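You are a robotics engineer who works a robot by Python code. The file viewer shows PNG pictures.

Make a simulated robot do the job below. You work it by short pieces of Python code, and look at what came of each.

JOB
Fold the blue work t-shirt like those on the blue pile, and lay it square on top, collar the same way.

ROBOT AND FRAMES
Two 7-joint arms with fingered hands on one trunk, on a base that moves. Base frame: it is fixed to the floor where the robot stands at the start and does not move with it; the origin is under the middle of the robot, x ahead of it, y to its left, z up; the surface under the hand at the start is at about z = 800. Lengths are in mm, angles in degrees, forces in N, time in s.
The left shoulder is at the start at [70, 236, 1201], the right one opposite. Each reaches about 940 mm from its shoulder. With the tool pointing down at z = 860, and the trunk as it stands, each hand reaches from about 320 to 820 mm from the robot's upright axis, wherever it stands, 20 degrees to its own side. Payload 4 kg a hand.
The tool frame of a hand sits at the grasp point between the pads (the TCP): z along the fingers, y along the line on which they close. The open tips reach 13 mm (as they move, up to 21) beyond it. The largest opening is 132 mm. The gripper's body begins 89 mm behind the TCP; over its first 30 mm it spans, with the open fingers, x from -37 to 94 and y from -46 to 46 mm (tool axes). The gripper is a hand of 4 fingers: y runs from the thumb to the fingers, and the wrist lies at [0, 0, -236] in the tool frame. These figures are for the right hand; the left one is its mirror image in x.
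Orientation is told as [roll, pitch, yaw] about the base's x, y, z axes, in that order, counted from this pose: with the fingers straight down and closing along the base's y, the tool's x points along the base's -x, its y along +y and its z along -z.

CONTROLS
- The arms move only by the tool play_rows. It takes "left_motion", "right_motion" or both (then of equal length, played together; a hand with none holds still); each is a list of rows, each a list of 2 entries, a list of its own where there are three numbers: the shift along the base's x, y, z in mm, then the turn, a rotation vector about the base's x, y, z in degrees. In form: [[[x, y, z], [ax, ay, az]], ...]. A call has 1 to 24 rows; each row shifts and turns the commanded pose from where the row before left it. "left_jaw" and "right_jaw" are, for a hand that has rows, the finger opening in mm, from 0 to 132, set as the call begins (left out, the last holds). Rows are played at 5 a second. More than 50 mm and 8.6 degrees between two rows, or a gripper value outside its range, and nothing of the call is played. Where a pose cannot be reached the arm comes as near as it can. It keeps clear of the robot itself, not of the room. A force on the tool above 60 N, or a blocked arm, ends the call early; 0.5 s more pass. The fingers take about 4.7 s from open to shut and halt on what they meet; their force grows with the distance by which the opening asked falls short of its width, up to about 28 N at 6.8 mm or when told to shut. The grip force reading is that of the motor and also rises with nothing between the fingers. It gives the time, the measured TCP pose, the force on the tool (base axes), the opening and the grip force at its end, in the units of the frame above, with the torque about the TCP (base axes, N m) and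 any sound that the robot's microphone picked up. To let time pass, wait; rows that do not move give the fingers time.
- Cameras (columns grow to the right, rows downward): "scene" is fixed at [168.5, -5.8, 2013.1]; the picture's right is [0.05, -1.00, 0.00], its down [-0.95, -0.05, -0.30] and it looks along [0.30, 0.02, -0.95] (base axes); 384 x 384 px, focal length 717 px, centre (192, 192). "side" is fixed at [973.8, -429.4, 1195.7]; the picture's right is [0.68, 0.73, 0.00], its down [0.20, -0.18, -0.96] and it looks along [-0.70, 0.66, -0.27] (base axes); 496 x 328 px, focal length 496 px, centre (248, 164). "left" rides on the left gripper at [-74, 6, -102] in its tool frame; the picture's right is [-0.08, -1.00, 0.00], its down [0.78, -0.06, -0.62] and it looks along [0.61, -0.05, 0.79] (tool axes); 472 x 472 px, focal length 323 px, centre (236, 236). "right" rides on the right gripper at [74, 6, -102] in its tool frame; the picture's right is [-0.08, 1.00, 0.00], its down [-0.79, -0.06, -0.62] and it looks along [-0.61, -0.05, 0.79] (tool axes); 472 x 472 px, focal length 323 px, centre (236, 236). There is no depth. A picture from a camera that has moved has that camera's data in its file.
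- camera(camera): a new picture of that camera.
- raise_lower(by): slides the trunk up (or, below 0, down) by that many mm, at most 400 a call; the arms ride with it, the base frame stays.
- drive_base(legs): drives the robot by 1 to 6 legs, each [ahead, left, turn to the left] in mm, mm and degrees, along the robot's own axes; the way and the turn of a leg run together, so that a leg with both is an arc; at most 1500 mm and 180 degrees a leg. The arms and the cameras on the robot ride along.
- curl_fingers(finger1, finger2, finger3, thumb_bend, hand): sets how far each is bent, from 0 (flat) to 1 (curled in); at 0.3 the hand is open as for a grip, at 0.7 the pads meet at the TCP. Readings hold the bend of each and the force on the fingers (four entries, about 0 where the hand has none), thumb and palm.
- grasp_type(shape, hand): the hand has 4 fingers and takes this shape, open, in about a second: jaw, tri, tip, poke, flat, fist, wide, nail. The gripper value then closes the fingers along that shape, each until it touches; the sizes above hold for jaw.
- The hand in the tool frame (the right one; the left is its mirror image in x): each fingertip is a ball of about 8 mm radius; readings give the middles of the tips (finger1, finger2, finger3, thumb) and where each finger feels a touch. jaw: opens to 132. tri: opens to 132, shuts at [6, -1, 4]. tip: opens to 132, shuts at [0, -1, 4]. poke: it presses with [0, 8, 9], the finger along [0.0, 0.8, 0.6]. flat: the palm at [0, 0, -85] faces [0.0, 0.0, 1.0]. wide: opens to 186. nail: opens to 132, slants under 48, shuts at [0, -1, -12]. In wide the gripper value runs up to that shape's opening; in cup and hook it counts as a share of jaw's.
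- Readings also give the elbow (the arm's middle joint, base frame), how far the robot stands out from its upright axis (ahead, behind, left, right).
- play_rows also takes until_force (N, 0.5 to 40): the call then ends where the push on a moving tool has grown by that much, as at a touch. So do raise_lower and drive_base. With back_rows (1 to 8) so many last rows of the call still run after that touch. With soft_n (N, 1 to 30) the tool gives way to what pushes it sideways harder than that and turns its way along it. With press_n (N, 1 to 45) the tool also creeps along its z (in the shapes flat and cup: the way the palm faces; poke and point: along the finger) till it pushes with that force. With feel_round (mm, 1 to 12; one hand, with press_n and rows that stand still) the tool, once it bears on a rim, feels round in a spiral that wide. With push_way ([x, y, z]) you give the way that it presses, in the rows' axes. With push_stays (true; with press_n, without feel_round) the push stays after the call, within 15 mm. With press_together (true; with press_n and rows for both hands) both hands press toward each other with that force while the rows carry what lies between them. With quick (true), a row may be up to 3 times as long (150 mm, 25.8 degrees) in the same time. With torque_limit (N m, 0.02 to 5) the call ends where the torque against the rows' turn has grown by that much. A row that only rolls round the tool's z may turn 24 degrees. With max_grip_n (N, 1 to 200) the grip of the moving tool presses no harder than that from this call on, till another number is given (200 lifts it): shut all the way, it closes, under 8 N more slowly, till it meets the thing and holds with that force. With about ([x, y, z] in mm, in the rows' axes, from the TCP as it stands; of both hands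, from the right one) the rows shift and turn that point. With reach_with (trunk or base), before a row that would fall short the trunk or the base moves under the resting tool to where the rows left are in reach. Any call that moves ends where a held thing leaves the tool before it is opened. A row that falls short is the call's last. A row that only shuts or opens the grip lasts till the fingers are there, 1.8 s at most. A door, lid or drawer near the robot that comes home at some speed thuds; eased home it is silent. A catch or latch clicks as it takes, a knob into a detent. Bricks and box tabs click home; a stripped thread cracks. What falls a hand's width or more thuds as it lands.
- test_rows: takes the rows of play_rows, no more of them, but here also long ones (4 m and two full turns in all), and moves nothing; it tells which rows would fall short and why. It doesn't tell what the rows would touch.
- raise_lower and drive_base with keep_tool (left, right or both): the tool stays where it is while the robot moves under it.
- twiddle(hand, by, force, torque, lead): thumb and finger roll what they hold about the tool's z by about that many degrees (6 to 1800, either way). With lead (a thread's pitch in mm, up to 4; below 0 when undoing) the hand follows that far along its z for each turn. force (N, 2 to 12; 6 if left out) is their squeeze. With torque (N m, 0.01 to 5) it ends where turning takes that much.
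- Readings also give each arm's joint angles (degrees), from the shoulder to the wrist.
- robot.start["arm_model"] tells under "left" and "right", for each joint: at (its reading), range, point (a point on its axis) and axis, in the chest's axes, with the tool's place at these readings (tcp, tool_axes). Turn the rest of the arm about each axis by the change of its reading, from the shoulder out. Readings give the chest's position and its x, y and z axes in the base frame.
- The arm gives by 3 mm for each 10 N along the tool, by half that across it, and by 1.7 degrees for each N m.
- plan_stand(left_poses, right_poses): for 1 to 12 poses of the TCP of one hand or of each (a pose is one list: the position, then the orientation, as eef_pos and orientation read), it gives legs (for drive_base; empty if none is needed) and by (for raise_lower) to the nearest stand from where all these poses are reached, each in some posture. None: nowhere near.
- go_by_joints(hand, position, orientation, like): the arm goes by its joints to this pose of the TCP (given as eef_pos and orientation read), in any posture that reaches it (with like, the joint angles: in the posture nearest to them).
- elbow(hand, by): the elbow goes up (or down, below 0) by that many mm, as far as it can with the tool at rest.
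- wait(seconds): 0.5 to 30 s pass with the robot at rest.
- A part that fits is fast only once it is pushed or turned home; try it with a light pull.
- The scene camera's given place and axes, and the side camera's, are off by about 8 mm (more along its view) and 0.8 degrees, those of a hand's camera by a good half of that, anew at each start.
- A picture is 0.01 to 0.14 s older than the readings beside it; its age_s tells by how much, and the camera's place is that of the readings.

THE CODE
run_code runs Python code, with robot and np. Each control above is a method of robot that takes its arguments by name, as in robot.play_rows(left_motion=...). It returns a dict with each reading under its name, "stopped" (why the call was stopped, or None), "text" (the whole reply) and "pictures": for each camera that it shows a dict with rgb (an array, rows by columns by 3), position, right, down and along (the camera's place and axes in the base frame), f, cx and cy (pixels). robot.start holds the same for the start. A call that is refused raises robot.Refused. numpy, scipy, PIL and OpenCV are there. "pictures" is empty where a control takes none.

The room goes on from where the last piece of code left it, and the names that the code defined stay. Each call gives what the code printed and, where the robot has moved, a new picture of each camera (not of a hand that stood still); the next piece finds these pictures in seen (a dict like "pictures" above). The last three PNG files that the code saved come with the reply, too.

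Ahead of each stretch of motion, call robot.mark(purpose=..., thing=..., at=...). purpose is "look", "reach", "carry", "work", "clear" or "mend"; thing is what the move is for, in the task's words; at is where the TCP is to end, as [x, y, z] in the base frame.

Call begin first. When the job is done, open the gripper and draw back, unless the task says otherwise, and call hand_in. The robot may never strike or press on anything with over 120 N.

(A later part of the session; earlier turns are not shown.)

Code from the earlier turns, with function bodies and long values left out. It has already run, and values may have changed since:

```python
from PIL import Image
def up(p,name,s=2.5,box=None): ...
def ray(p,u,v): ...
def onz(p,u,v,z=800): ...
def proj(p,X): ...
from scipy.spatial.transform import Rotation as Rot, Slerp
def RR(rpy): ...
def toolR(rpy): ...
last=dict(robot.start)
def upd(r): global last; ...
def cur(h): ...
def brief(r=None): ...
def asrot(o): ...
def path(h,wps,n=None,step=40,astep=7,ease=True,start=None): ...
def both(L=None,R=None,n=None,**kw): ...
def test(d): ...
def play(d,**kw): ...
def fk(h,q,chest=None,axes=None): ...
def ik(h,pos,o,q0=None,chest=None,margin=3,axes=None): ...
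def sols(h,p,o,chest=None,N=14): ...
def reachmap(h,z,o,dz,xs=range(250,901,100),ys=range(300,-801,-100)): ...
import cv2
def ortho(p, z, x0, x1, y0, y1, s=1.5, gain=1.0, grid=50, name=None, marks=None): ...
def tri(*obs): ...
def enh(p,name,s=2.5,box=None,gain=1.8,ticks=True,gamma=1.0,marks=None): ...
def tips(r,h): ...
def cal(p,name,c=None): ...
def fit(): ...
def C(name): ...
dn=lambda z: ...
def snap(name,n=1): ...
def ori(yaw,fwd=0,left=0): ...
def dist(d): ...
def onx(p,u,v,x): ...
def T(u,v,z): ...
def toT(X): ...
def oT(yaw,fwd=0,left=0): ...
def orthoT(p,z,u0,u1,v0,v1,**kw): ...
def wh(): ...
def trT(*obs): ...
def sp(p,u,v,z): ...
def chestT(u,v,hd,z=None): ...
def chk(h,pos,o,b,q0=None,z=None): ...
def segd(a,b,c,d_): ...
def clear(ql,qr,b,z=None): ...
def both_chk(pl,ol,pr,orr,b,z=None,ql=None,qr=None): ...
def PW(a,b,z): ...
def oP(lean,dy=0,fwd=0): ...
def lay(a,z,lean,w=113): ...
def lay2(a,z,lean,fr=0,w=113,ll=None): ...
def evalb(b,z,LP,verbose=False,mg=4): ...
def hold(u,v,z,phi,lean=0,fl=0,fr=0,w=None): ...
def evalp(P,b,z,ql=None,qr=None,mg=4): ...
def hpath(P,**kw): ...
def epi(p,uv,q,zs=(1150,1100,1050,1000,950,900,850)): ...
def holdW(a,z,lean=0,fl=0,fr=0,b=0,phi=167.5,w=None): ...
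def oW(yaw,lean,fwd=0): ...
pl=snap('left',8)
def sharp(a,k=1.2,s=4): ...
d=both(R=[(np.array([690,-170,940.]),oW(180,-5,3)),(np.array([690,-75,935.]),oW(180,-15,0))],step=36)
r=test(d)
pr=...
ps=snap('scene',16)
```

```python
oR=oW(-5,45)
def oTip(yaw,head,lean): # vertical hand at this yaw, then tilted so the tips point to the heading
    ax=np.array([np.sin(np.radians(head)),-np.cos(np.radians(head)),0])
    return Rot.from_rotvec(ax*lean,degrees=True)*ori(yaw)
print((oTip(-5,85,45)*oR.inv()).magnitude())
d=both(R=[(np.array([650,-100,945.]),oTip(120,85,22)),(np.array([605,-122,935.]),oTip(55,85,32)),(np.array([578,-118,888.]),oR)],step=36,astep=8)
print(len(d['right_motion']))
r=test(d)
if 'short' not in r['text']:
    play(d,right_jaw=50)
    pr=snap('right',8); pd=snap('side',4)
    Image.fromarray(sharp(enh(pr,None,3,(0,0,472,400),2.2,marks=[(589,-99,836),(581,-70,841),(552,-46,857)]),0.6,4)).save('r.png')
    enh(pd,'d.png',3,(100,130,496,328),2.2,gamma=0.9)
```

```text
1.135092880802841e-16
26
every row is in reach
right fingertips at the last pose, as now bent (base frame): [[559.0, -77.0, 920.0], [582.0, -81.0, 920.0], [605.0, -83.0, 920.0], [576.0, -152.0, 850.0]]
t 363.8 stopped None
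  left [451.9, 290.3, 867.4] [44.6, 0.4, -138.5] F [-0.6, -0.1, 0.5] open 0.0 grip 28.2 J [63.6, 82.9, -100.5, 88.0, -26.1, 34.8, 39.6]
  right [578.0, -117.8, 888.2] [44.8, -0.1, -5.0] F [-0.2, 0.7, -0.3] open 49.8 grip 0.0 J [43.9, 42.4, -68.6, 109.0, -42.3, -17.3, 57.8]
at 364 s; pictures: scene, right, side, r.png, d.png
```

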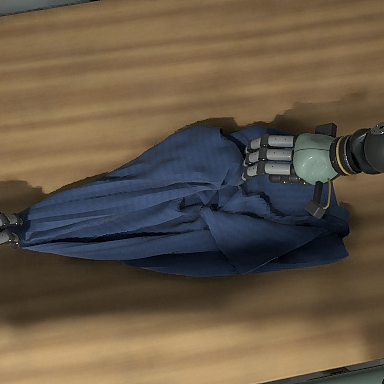

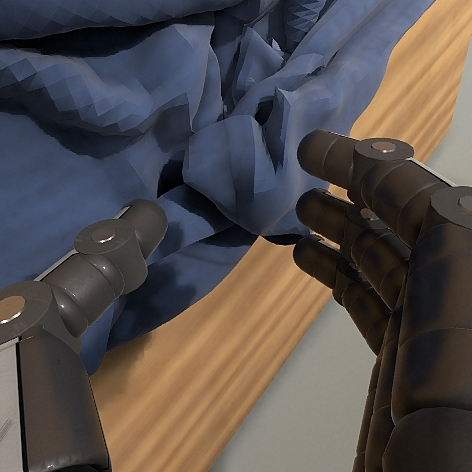

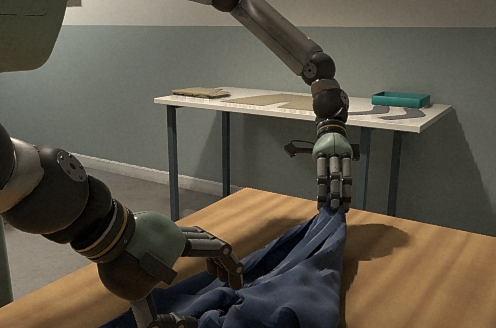

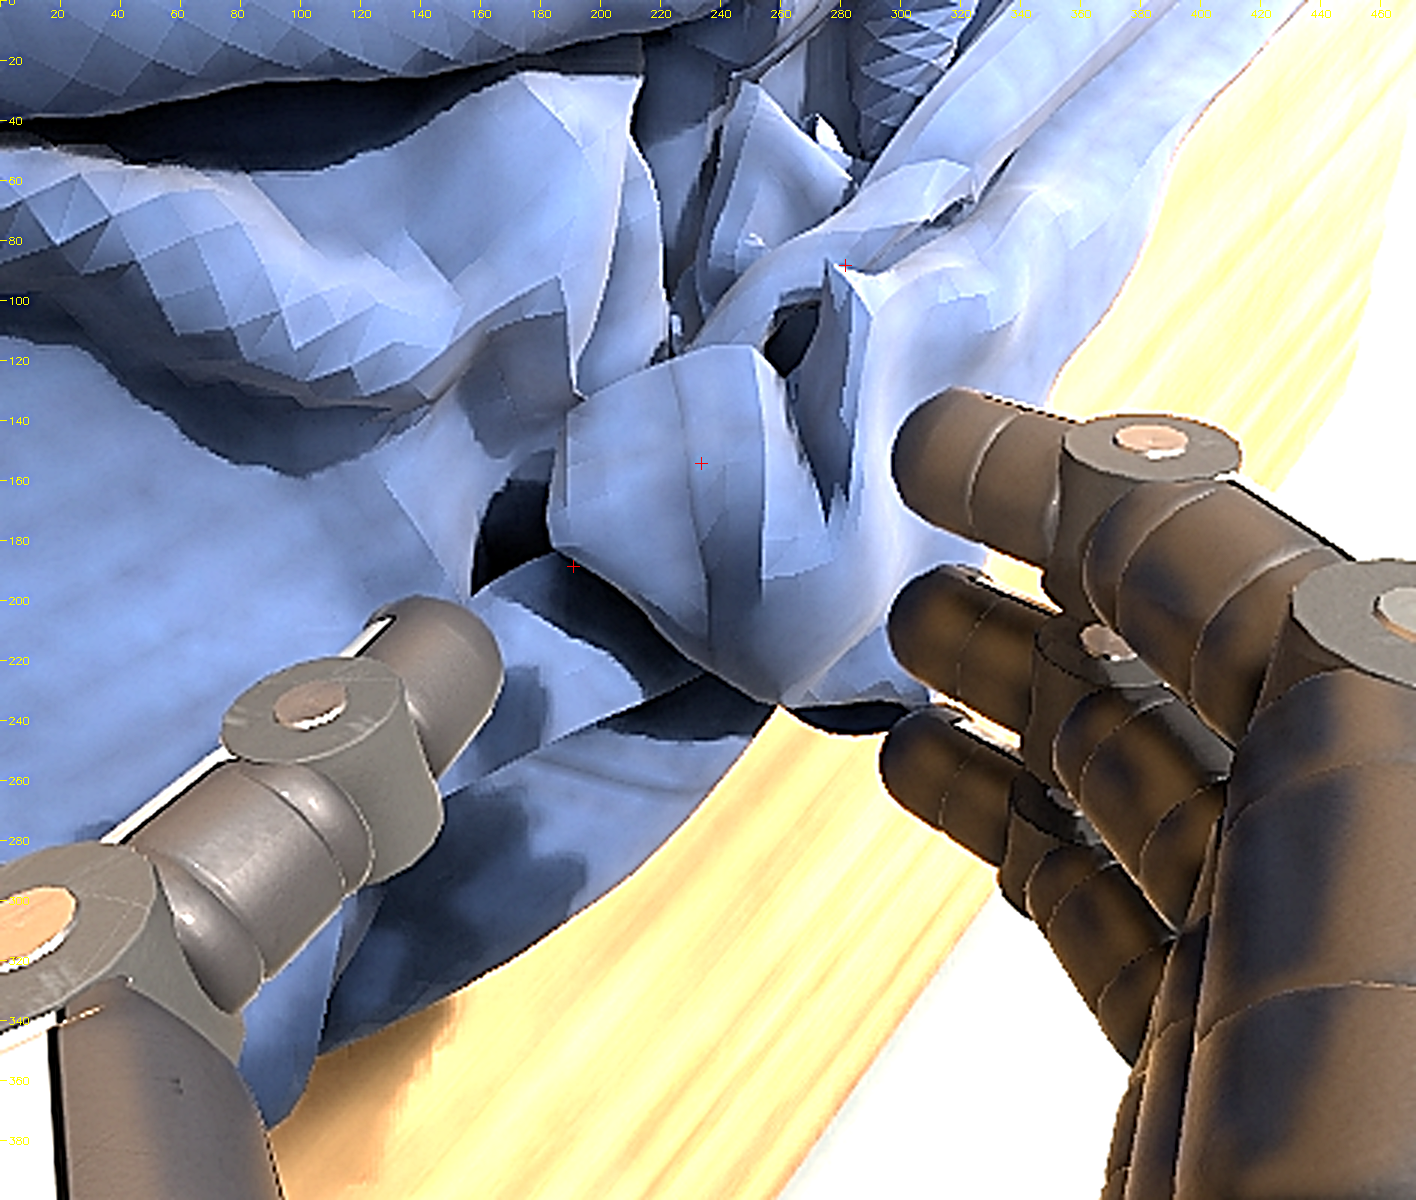

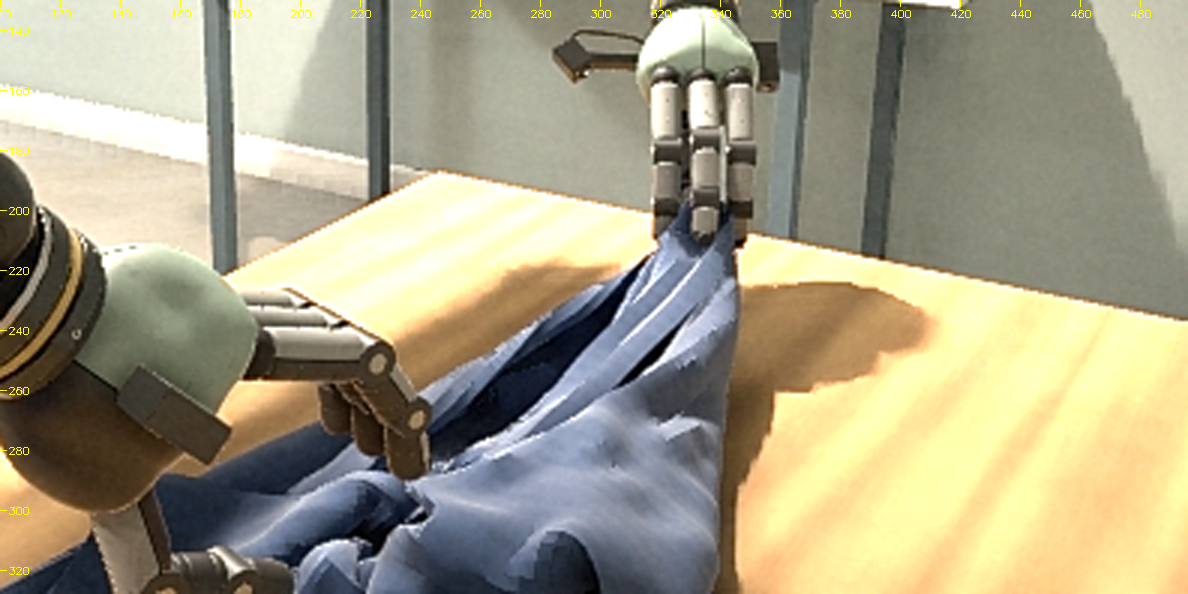

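```python
d=both(R=[(np.array([579,-100,856.]),None),(np.array([581,-73,846.]),None)],step=15)
r=test(d)
if 'short' not in r['text']:
    play(d)
    pr=snap('right',4); a=enh(pr,None,1.7,None,2.2)
    play({'right_motion':[[[0,0.1,-0.2],[0,0,0]]]*10},right_jaw=0)
    print(last['right_fingertips'])
    d=both(R=[(np.array([590,-62,895.]),None)],step=16); play(d)
    ps=snap('scene',6); pd=snap('side',4); pr=snap('right',4)
    Image.fromarray(np.hstack([a,enh(pr,None,1.7,None,2.2)])).save('h.png')
    enh(pd,'d.png',3,(100,130,496,328),2.2,gamma=0.9)
```

```text
every row is in reach
right fingertips at the last pose, as now bent (base frame): [[561.0, -44.0, 865.0], [584.0, -47.0, 866.0], [607.0, -50.0, 865.0], [580.0, -96.0, 819.0]]
t 365.6 stopped None
  left [451.8, 290.2, 867.5] [44.6, 0.4, -138.5] F [-0.8, 0.0, 0.3] open 0.0 grip 28.0 J [63.7, 83.1, -100.5, 88.2, -26.2, 34.7, 39.6]
  right [581.0, -74.2, 846.2] [44.7, -0.1, -4.8] F [-0.3, 0.6, -0.5] open 49.8 grip 0.1 J [43.4, 34.2, -72.0, 99.2, -38.1, -18.2, 52.9]
t 370.4 stopped None
  left [451.8, 290.3, 867.5] [44.6, 0.4, -138.5] F [-0.5, -0.2, 0.5] open 0.0 grip 27.7 J [63.7, 83.0, -100.5, 88.1, -26.2, 34.7, 39.6]
  right [581.0, -72.6, 844.7] [44.7, -0.1, -4.8] F [-0.5, 1.0, 0.1] open 0.0 grip 27.5 J [43.3, 34.0, -72.1, 98.9, -37.9, -18.1, 52.7]
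[[22.9, -14.2, -2.4], [-0.4, 11.0, 9.8], [-23.7, -5.9, 0.8], [0.5, -4.8, 0.9]]
t 372.1 stopped None
  left [451.8, 290.3, 867.5] [44.6, 0.4, -138.5] F [-0.7, -0.2, 0.5] open 0.0 grip 28.0 J [63.7, 83.1, -100.5, 88.2, -26.2, 34.7, 39.6]
  right [590.7, -62.1, 894.7] [44.7, 0.0, -4.8] F [-0.4, 1.1, -0.4] open 0.0 grip 28.7 J [47.5, 33.4, -69.2, 102.2, -44.7, -19.2, 59.5]
at 372 s; pictures: scene, right, side, h.png, d.png
```

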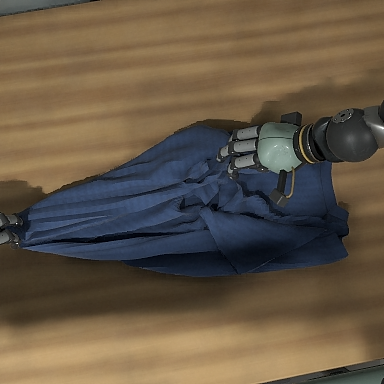

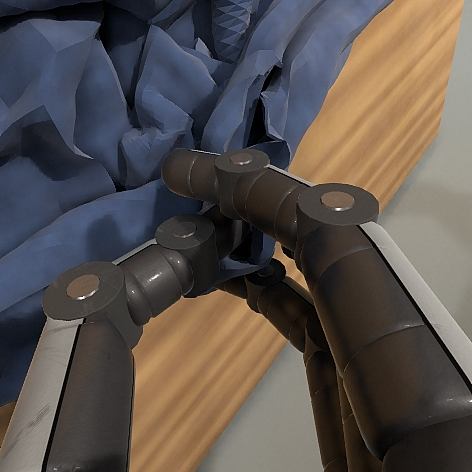

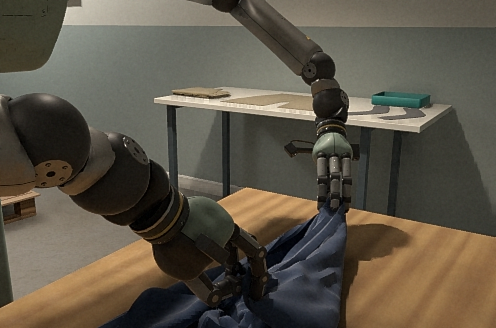

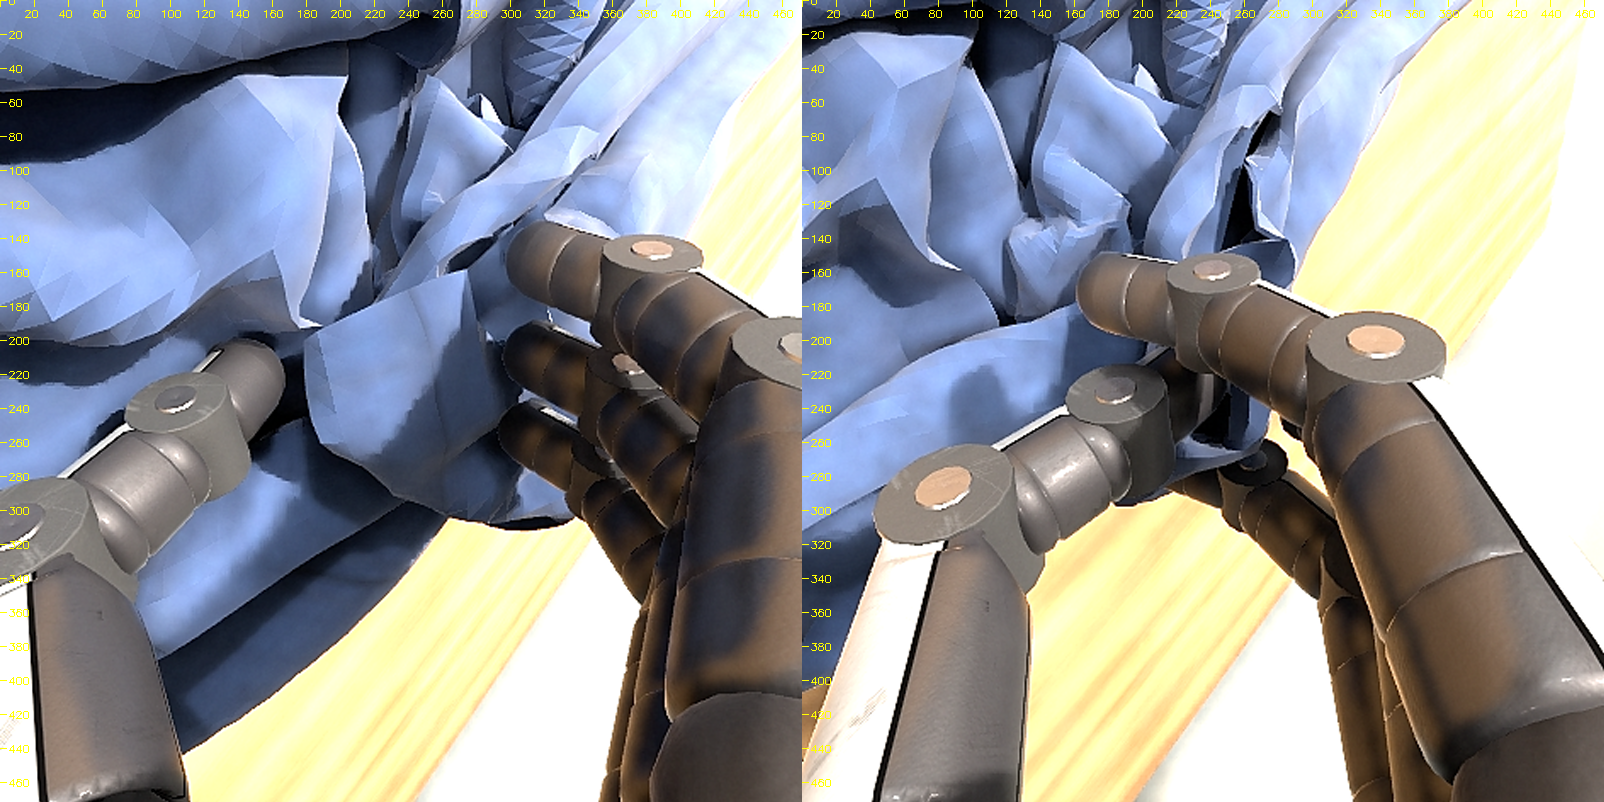

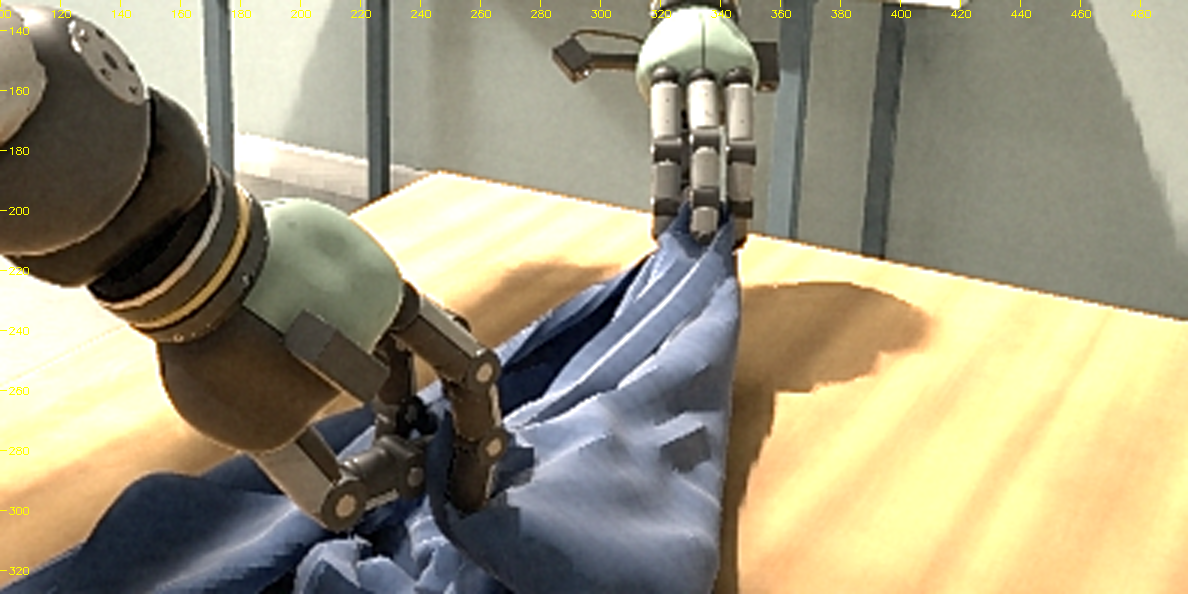

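```python
def ev(b,z,PL,PR,mg=4):
    ql=np.array(last['left_joint angles']); qr=np.array(last['right_joint angles']); c,A=chestT(*b,z=z)
    for (p1,o1),(p2,o2) in zip(PL,PR):
        ql,e1=ik('left',np.array(p1,float),o1,q0=ql,chest=c,axes=A,margin=mg); qr,e2=ik('right',np.array(p2,float),o2,q0=qr,chest=c,axes=A,margin=mg)
        print(toT(p1).round(0),toT(p2).round(0),'L',ql.round(0),round(e1,1),'R',qr.round(0),round(e2,1),clear(ql,qr,b,z)[0])
print(last['chest position'],last['trunk travel left (down, up)'])
PL=[cur('left'),(T(430,120,1000),oW(215,35)),(T(400,200,900),oW(215,40)),(T(440,225,830),oW(215,40))]
PR=[cur('right'),(T(720,0,1060),oW(0,25)),(T(770,185,900),oW(10,15)),(T(590,215,840),oW(10,15))]
for b in ((90,-10,0),(65,-20,15),(65,-20,25)):
    print(b); ev(b,1320,PL,PR)
```

```text
[106.8, -244.4, 1313.7] [-794.0, 146.0]
(90, -10, 0)
[510. 170. 868.] [ 557. -206.  895.] L [  57.   74. -102.  120.  -14.   -5.   53.] 0.0 R [ 40.  70. -67. 111. -37.   6.  48.] 0.0 380
[ 430.  120. 1000.] [ 720.    0. 1060.] L [ 18.  56. -21. 140. -80. -11.  76.] 29.9 R [ 86.  20. -78.  75. -76.   3.  69.] 0.0 304
[400. 200. 900.] [770. 185. 900.] L [-31.  47.  15. 134. -71. -11.  37.] 0.0 R [  88.  -19. -134.   36.  -35.   34.   83.] 50.1 347
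[440. 225. 830.] [590. 215. 840.] L [-23.  45.   6. 116. -68. -11.  24.] 0.0 R [  78.  -19. -112.   52.  -54.    5.   79.] 0.1 151
(65, -20, 15)
[510. 170. 868.] [ 557. -206.  895.] L [ 63.  52. -98. 107. -27.   1.  54.] 0.0 R [ 37.  89. -78. 116. -17.   9.  53.] 0.0 380
[ 430.  120. 1000.] [ 720.    0. 1060.] L [ 82.  53. -94. 132. -50.  -6.  80.] 0.0 R [ 88.  41. -83.  87. -72.   5.  76.] 0.0 320
[400. 200. 900.] [770. 185. 900.] L [  68.   67. -103.  124.  -33.   -1.   51.] 0.0 R [  83.  -14. -143.   18.  -39.   48.   83.] 6.3 367
[440. 225. 830.] [590. 215. 840.] L [  64.   59. -104.  108.  -29.    5.   44.] 0.0 R [  91.   -5. -131.   70.  -36.   11.  102.] 0.0 151
(65, -20, 25)
[510. 170. 868.] [ 557. -206.  895.] L [ 66.  38. -99.  98. -31.   4.  53.] 0.0 R [ 38. 101. -92. 120.  -1.  11.  54.] 0.0 380
[ 430.  120. 1000.] [ 720.    0. 1060.] L [ 83.  39. -95. 124. -51.  -3.  77.] 0.0 R [ 91.  58. -87.  98. -69.   5.  81.] 0.0 320
[400. 200. 900.] [770. 185. 900.] L [  72.   53. -102.  117.  -38.    2.   52.] 0.0 R [  85.    8. -114.   38.  -56.   23.   68.] 0.0 370
[440. 225. 830.] [590. 215. 840.] L [  67.   46. -105.  100.  -33.    8.   44.] 0.0 R [  81.   16. -110.   79.  -52.   -5.   92.] 0.0 151
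at 372 s; pictures: none, as the robot has not moved
```

```python
robot.mark(purpose="mend", thing="blue work t-shirt (spread the hem)", at=T(760,170,940).round().tolist())
r=upd(robot.drive_base(legs=[[65,230,20]],keep_tool='both')); brief(r); wh()
d=both(L=[(T(475,130,940),oW(218,40)),(T(440,130,985),oW(215,36)),(T(415,175,950),oW(215,38))],
       R=[(T(620,-140,1010),oW(-3,35)),(T(720,10,1050),oW(2,25)),(T(755,150,965),oW(8,16))],step=32)
dist(d); r=test(d)
if 'short' not in r['text']:
    play(d); wh()
    ps=snap('scene',6); pd=snap('side',4); pr=snap('right',4); pl=snap('left',4)
    Image.fromarray(np.hstack([enh(pl,None,1.7,None,2.6),enh(pr,None,1.7,None,2.0)])).save('h.png')
    enh(pd,'d.png',3,(100,60,496,328),2.2,gamma=0.9)
    enh(ps,'s.png',3,None,1.8)
```

```text
t 377.9 stopped None
  left [453.1, 287.8, 868.0] [44.7, 0.0, -138.0] F [-0.9, -0.1, 0.5] open 0.0 grip 28.0 J [64.9, 45.9, -96.5, 102.9, -30.9, 2.6, 54.2]
  right [591.8, -63.8, 894.6] [45.0, 0.0, -4.6] F [-0.6, 0.8, -0.7] open 0.0 grip 28.2 J [19.5, 96.3, -67.8, 119.7, -6.4, 9.8, 55.0]
left uvz [510.1 167.  868. ]
right uvz [ 557.7 -208.   894.6]
base uv [ 63.3 -26.2] 34.8 trunk [-793.0, 147.0]
[373. 362. 349. 338. 327. 316. 308. 302. 300. 302. 305. 308. 312. 318.
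 324. 332. 338. 341.]
every row is in reach
left fingertips at the last pose, as now bent (base frame): [[333.0, 269.0, 944.0], [367.0, 260.0, 952.0], [370.0, 296.0, 944.0], [358.0, 273.0, 950.0]]
right fingertips at the last pose, as now bent (base frame): [[673.0, 316.0, 963.0], [691.0, 347.0, 960.0], [717.0, 329.0, 963.0], [694.0, 332.0, 965.0]]
t 382.8 stopped None
  left [358.0, 273.7, 949.4] [38.0, 0.1, -144.9] F [-0.6, 0.2, 0.7] open 0.0 grip 28.8 J [74.6, 57.6, -94.7, 125.8, -45.4, -0.6, 61.8]
  right [693.0, 334.2, 965.1] [15.9, 0.0, 7.8] F [-0.5, 0.0, -0.8] open 0.0 grip 28.1 J [89.0, 11.9, -98.1, 48.7, -68.3, 11.3, 66.1]
left uvz [414.5 176.8 949.4]
right uvz [754.1 152.7 965.1]
base uv [ 63.3 -26.3] 34.8 trunk [-793.0, 147.0]
at 384 s; pictures: scene, right, left, side, h.png, d.png, s.png
```

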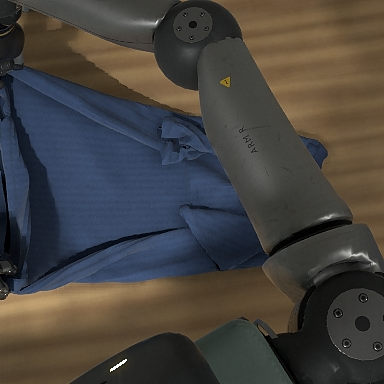

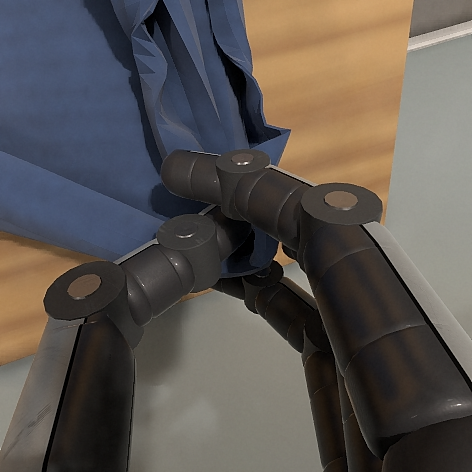

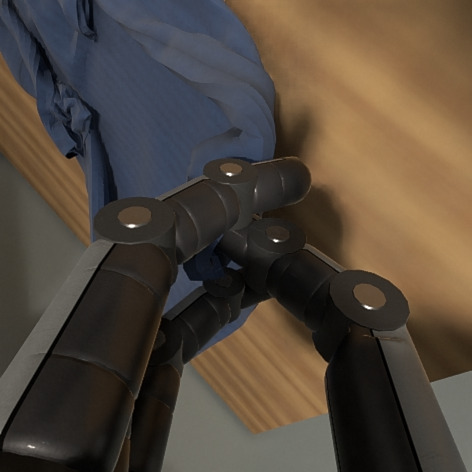

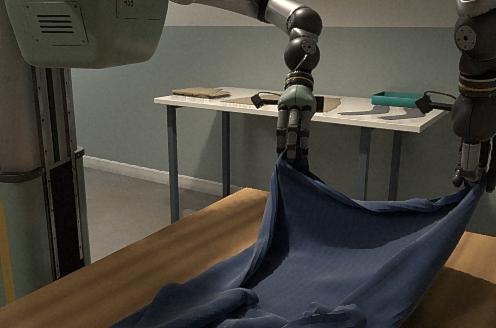

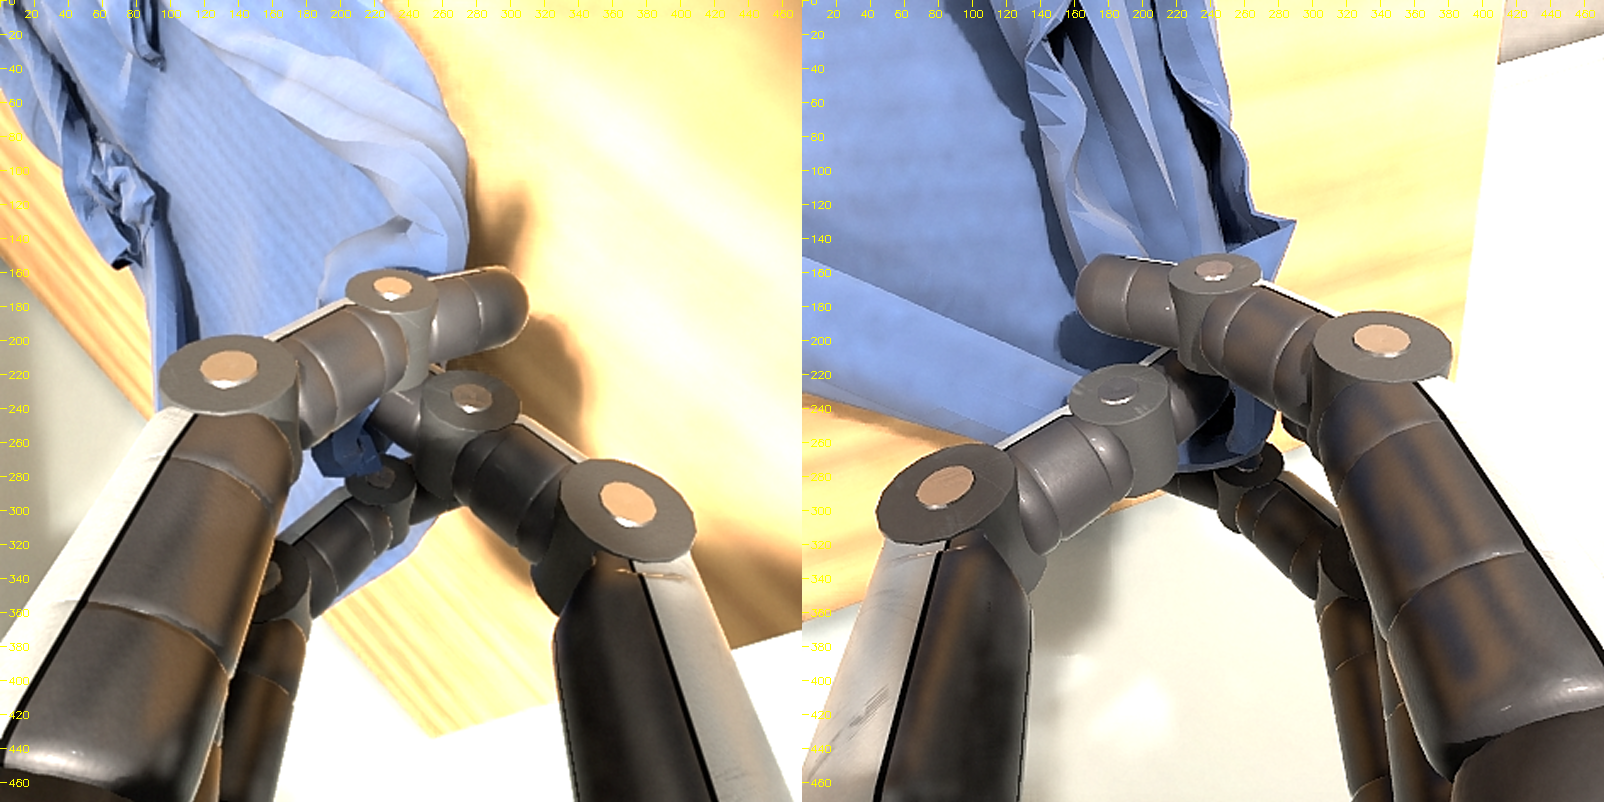

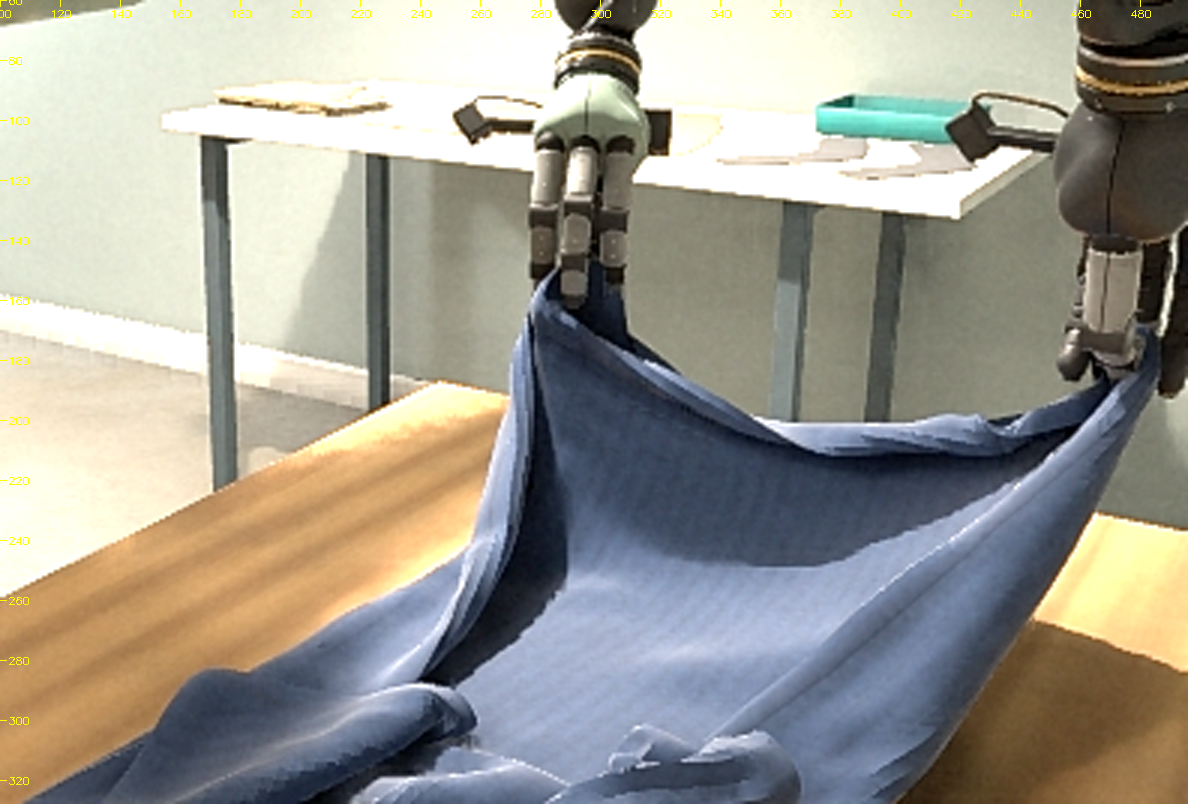

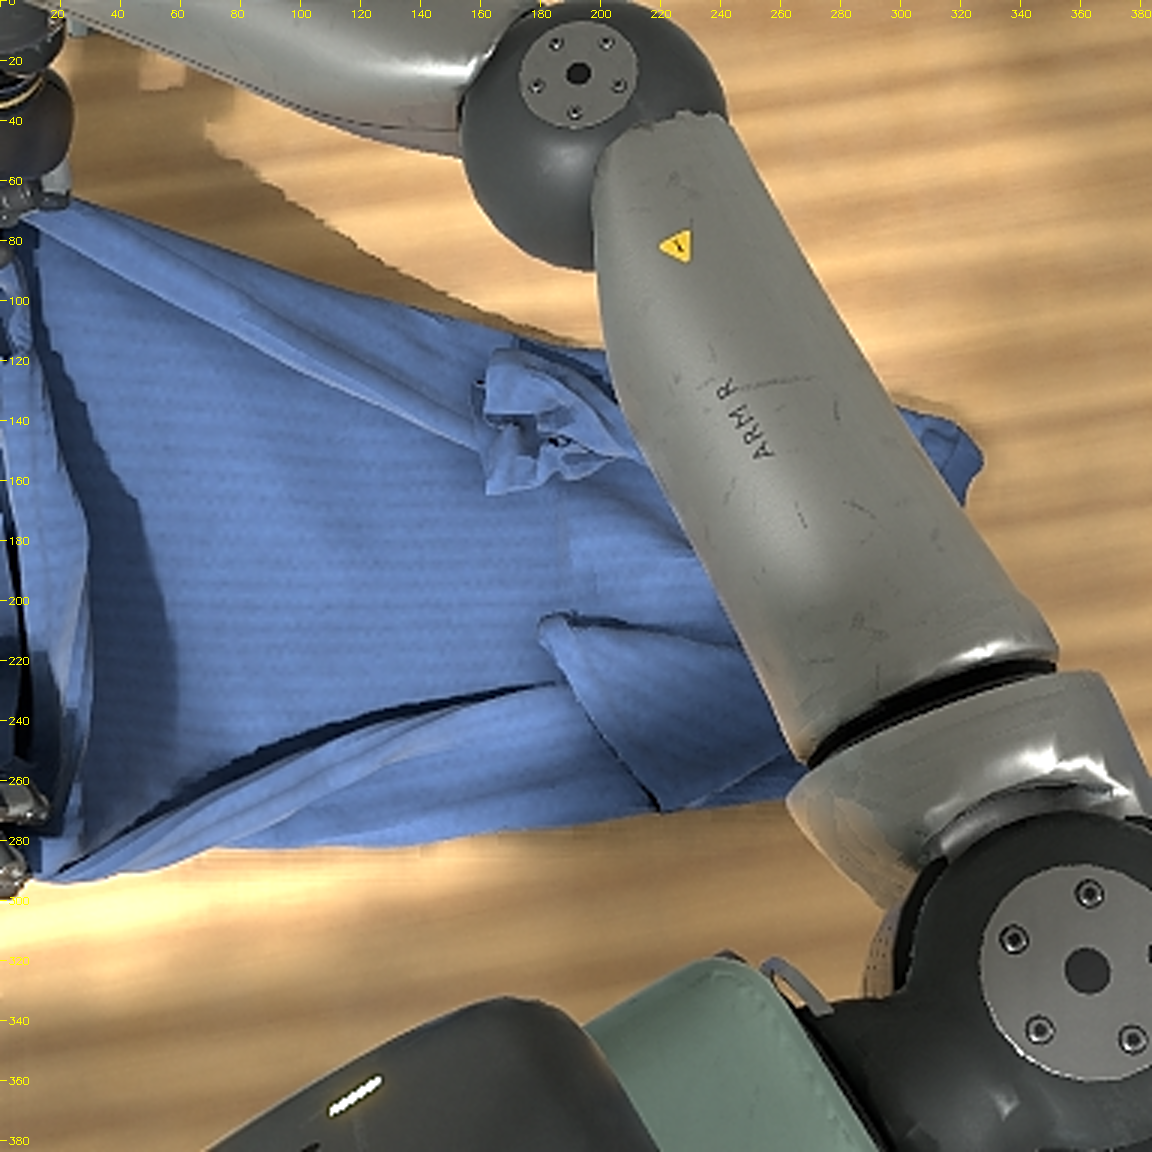

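```python
orthoT(ps,808,280,860,-460,260,s=1.8,gain=1.7,name='s.png')
for nm,uv in(('hem mid',(375,205)),):
    for v in (150,170,190): 
        o,dd=ray(pd,*uv); o=toT(o); dd=toT(dd); print(nm,(o+dd*(v-o[1])/dd[1]).round(0))
```

```text
hem mid [594. 150. 894.]
hem mid [588. 170. 887.]
hem mid [582. 190. 879.]
at 384 s; pictures: s.png
```

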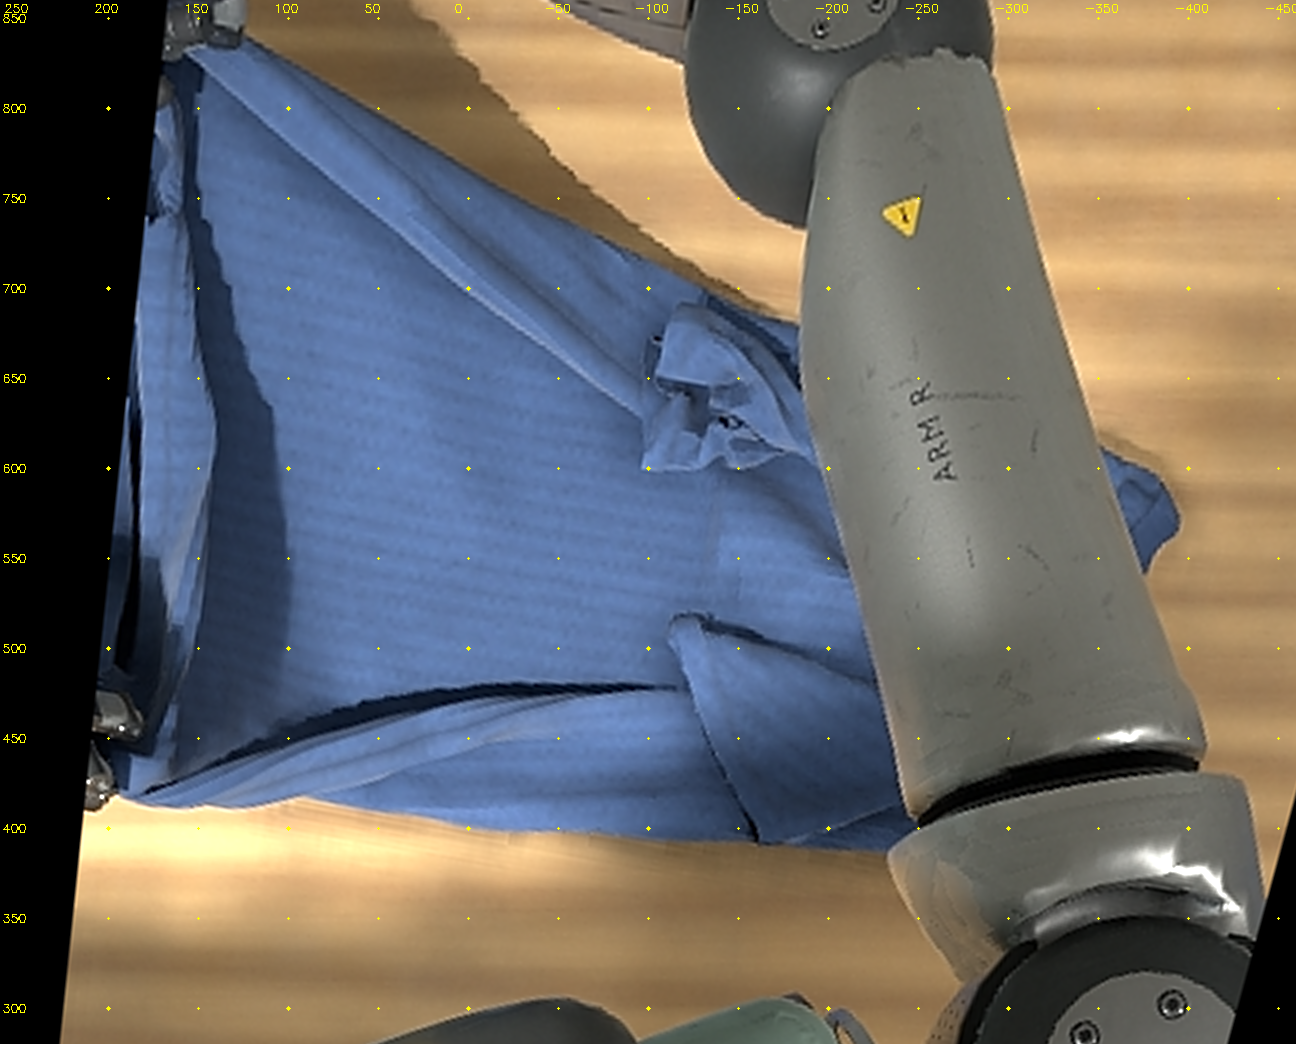

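```python
d=both(L=[(T(372,212,925),oW(215,40)),(T(352,236,880),oW(215,42))],
       R=[(T(778,170,935),oW(2,22,4)),(T(785,183,882),oW(-4,24,6))],step=22)
dist(d); r=test(d)
if 'short' not in r['text']:
    play(d); wh()
    ps=snap('scene',6); pd=snap('side',4); pr=snap('right',4); pl=snap('left',4)
    Image.fromarray(np.hstack([enh(pl,None,1.7,None,2.6),enh(pr,None,1.7,None,2.0)])).save('h.png')
    enh(pd,'d.png',3,(100,100,496,328),2.2,gamma=0.9)
    orthoT(ps,808,280,860,-460,260,s=1.6,gain=1.7,name='s.png')
```

```text
[352. 372. 393. 408. 419. 428. 434. 436.]
every row is in reach
left fingertips at the last pose, as now bent (base frame): [[257.0, 312.0, 873.0], [293.0, 300.0, 884.0], [294.0, 338.0, 872.0], [284.0, 313.0, 883.0]]
right fingertips at the last pose, as now bent (base frame): [[692.0, 359.0, 876.0], [718.0, 385.0, 879.0], [738.0, 360.0, 882.0], [716.0, 369.0, 881.0]]
t 385.7 stopped None
  left [283.9, 316.6, 880.9] [42.4, 0.0, -145.2] F [3.5, 0.6, 0.3] open 0.0 grip 28.0 J [63.2, 70.4, -99.0, 121.8, -34.7, 6.1, 41.2]
  right [713.7, 371.6, 881.1] [24.1, -5.7, -4.9] F [-4.7, -0.7, -0.7] open 0.0 grip 27.6 J [78.0, 11.5, -95.5, 47.6, -51.3, -2.4, 73.2]
left uvz [353.3 236.7 880.9]
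right uvz [783.4 183.8 881.1]
base uv [ 63.3 -26.3] 34.8 trunk [-793.0, 147.0]
at 387 s; pictures: scene, right, left, side, h.png, d.png, s.png
```

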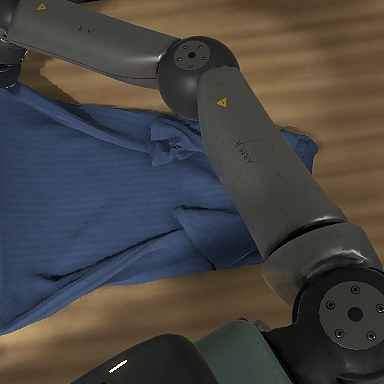

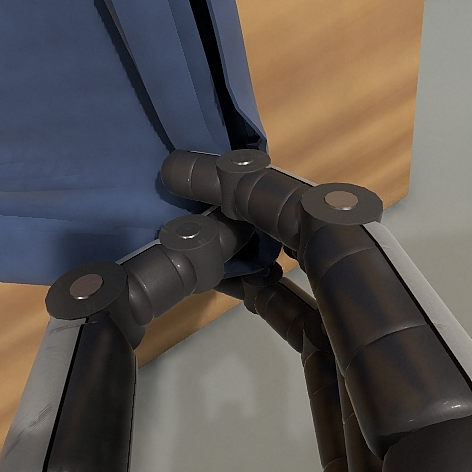

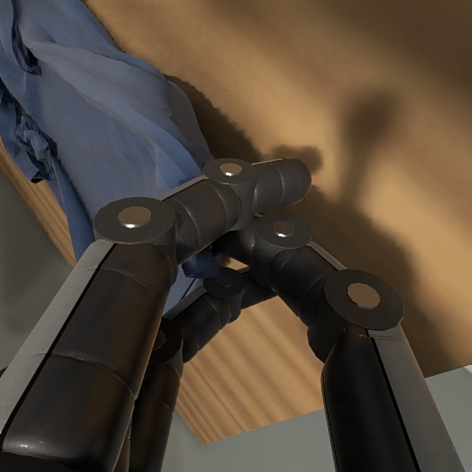

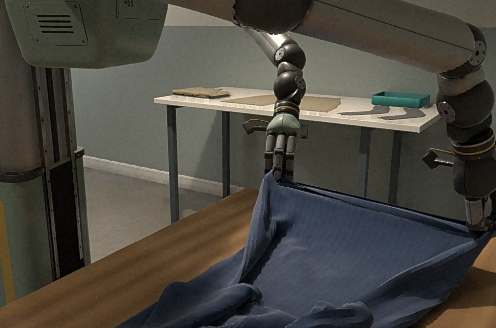

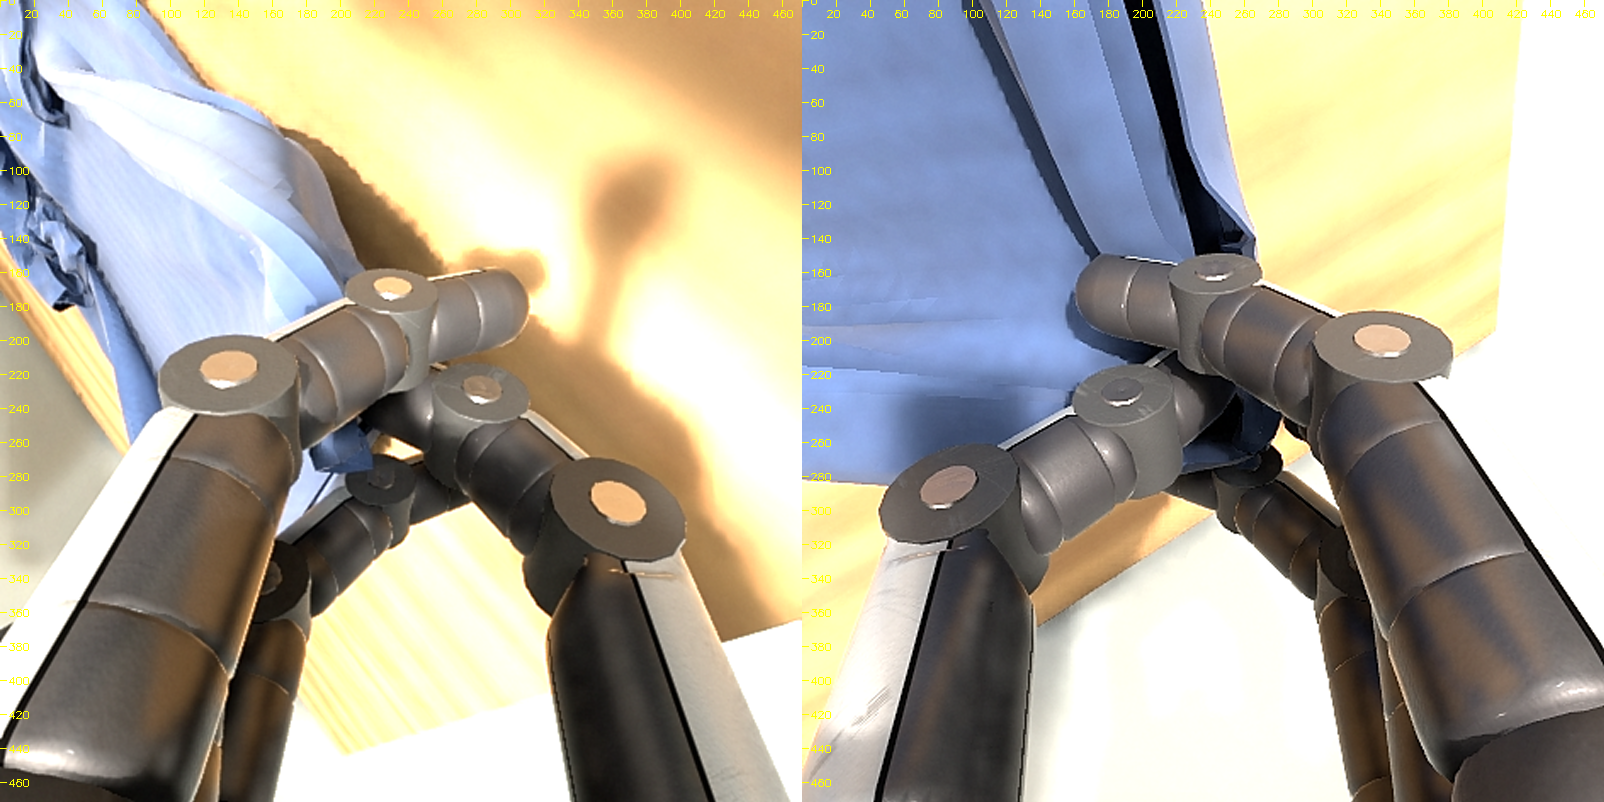

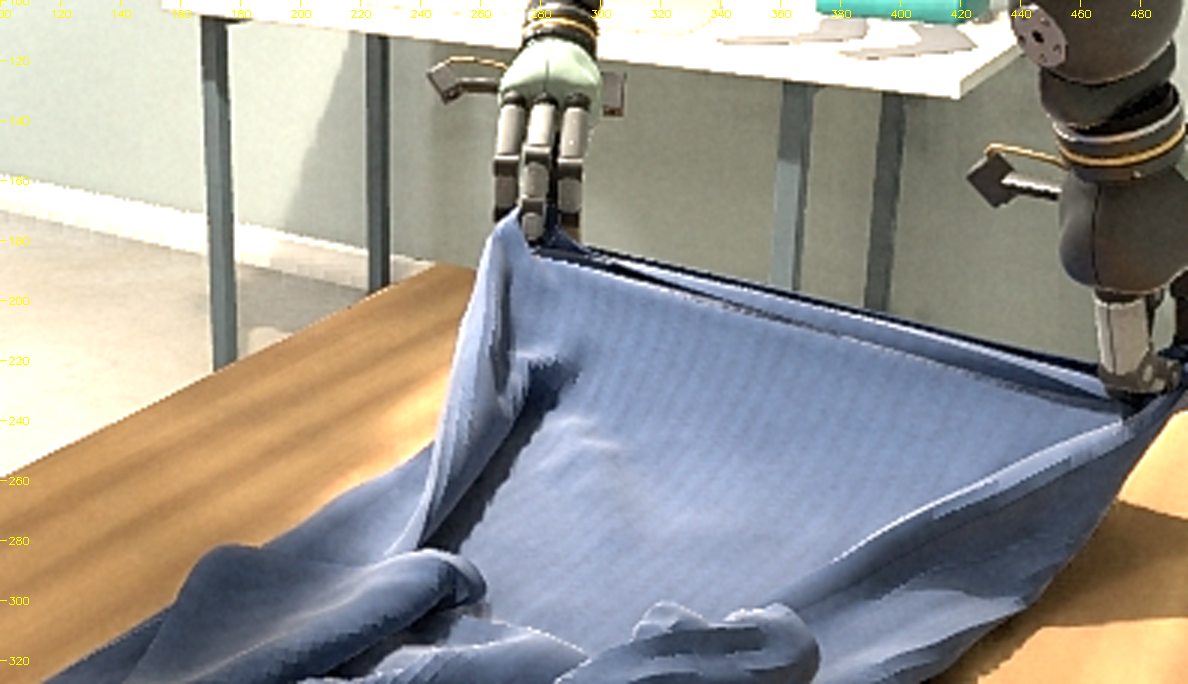

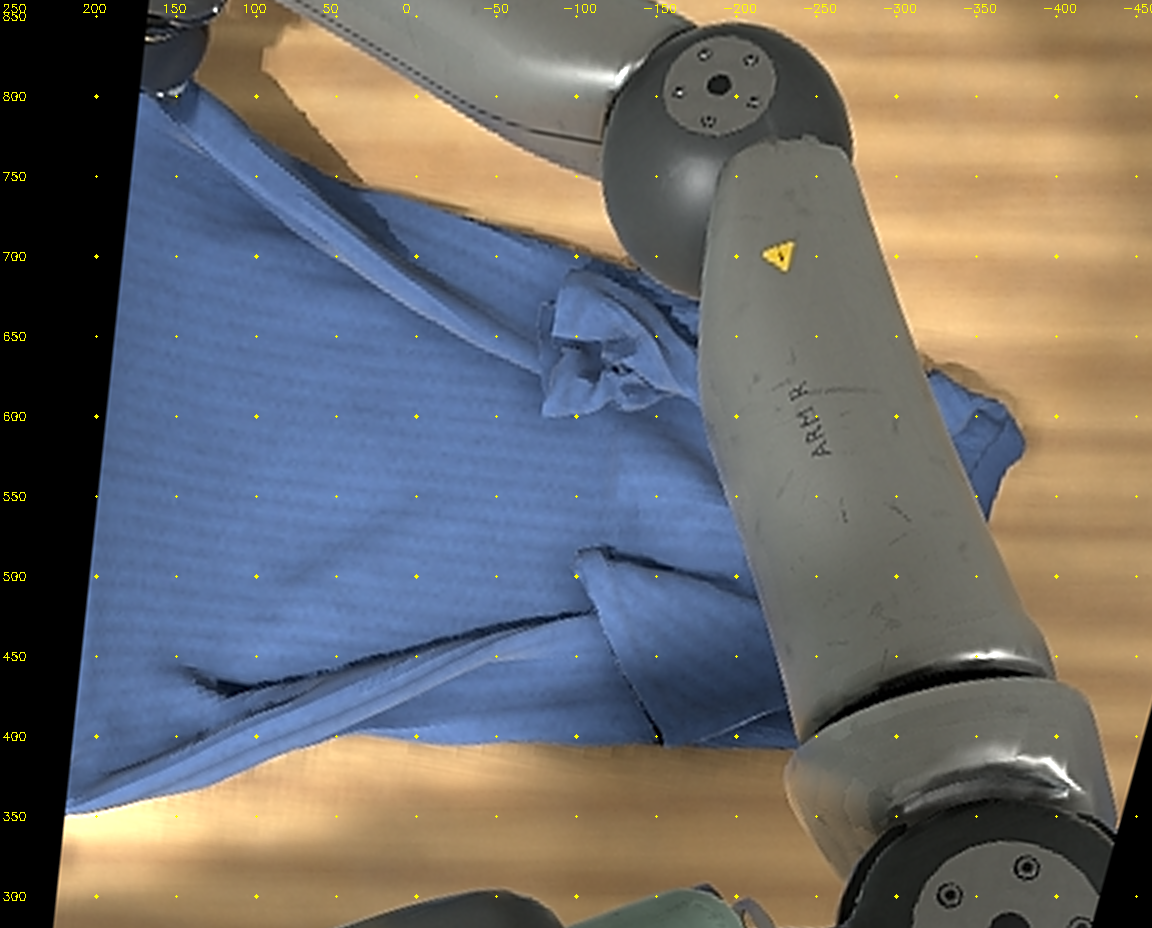

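```python
robot.mark(purpose="work", thing="blue work t-shirt (fold both sides in again at the hem)", at=T(626,226,830).round().tolist())
d=both(L=[(T(378,247,862),oW(212,42)),(T(432,247,874),oW(205,42)),(T(487,244,862),oW(198,44)),(T(514,242,830),oW(195,45))],
       R=[(T(762,203,862),oW(-2,20,3)),(T(710,214,874),oW(0,16)),(T(655,222,862),oW(4,14)),(T(628,226,830),oW(6,12))],step=20)
dist(d); r=test(d)
if 'short' not in r['text']:
    play(d); wh()
    ps=snap('scene',6); pd=snap('side',4); pr=snap('right',4); pl=snap('left',4)
    Image.fromarray(np.hstack([enh(pl,None,1.7,None,2.6),enh(pr,None,1.7,None,2.0)])).save('h.png')
    enh(pd,'d.png',3,(100,100,496,328),2.2,gamma=0.9)
    orthoT(ps,810,280,860,-460,260,s=1.6,gain=1.7,name='s.png')
```

```text
[424. 405. 376. 342. 306. 270. 233. 197. 166. 140. 123. 115.]
every row is in reach
left fingertips at the last pose, as now bent (base frame): [[412.0, 365.0, 822.0], [442.0, 341.0, 833.0], [456.0, 377.0, 821.0], [438.0, 358.0, 832.0]]
right fingertips at the last pose, as now bent (base frame): [[534.0, 356.0, 831.0], [553.0, 388.0, 824.0], [579.0, 366.0, 830.0], [555.0, 372.0, 832.0]]
t 390.1 stopped None
  left [437.3, 360.8, 829.6] [44.6, 0.1, -164.7] F [-0.7, 0.3, 0.7] open 0.0 grip 28.0 J [70.7, 35.5, -103.0, 72.7, -47.1, 34.2, 21.3]
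  right [554.7, 372.9, 830.7] [11.9, -0.2, 6.1] F [-0.2, 0.1, -0.6] open 0.0 grip 27.7 J [75.0, 2.6, -98.0, 54.3, -62.2, -5.4, 79.0]
left uvz [512.9 241.6 829.6]
right uvz [629.6 224.3 830.7]
base uv [ 63.3 -26.3] 34.8 trunk [-793.0, 147.0]
at 390 s; pictures: scene, right, left, side, h.png, d.png, s.png
```

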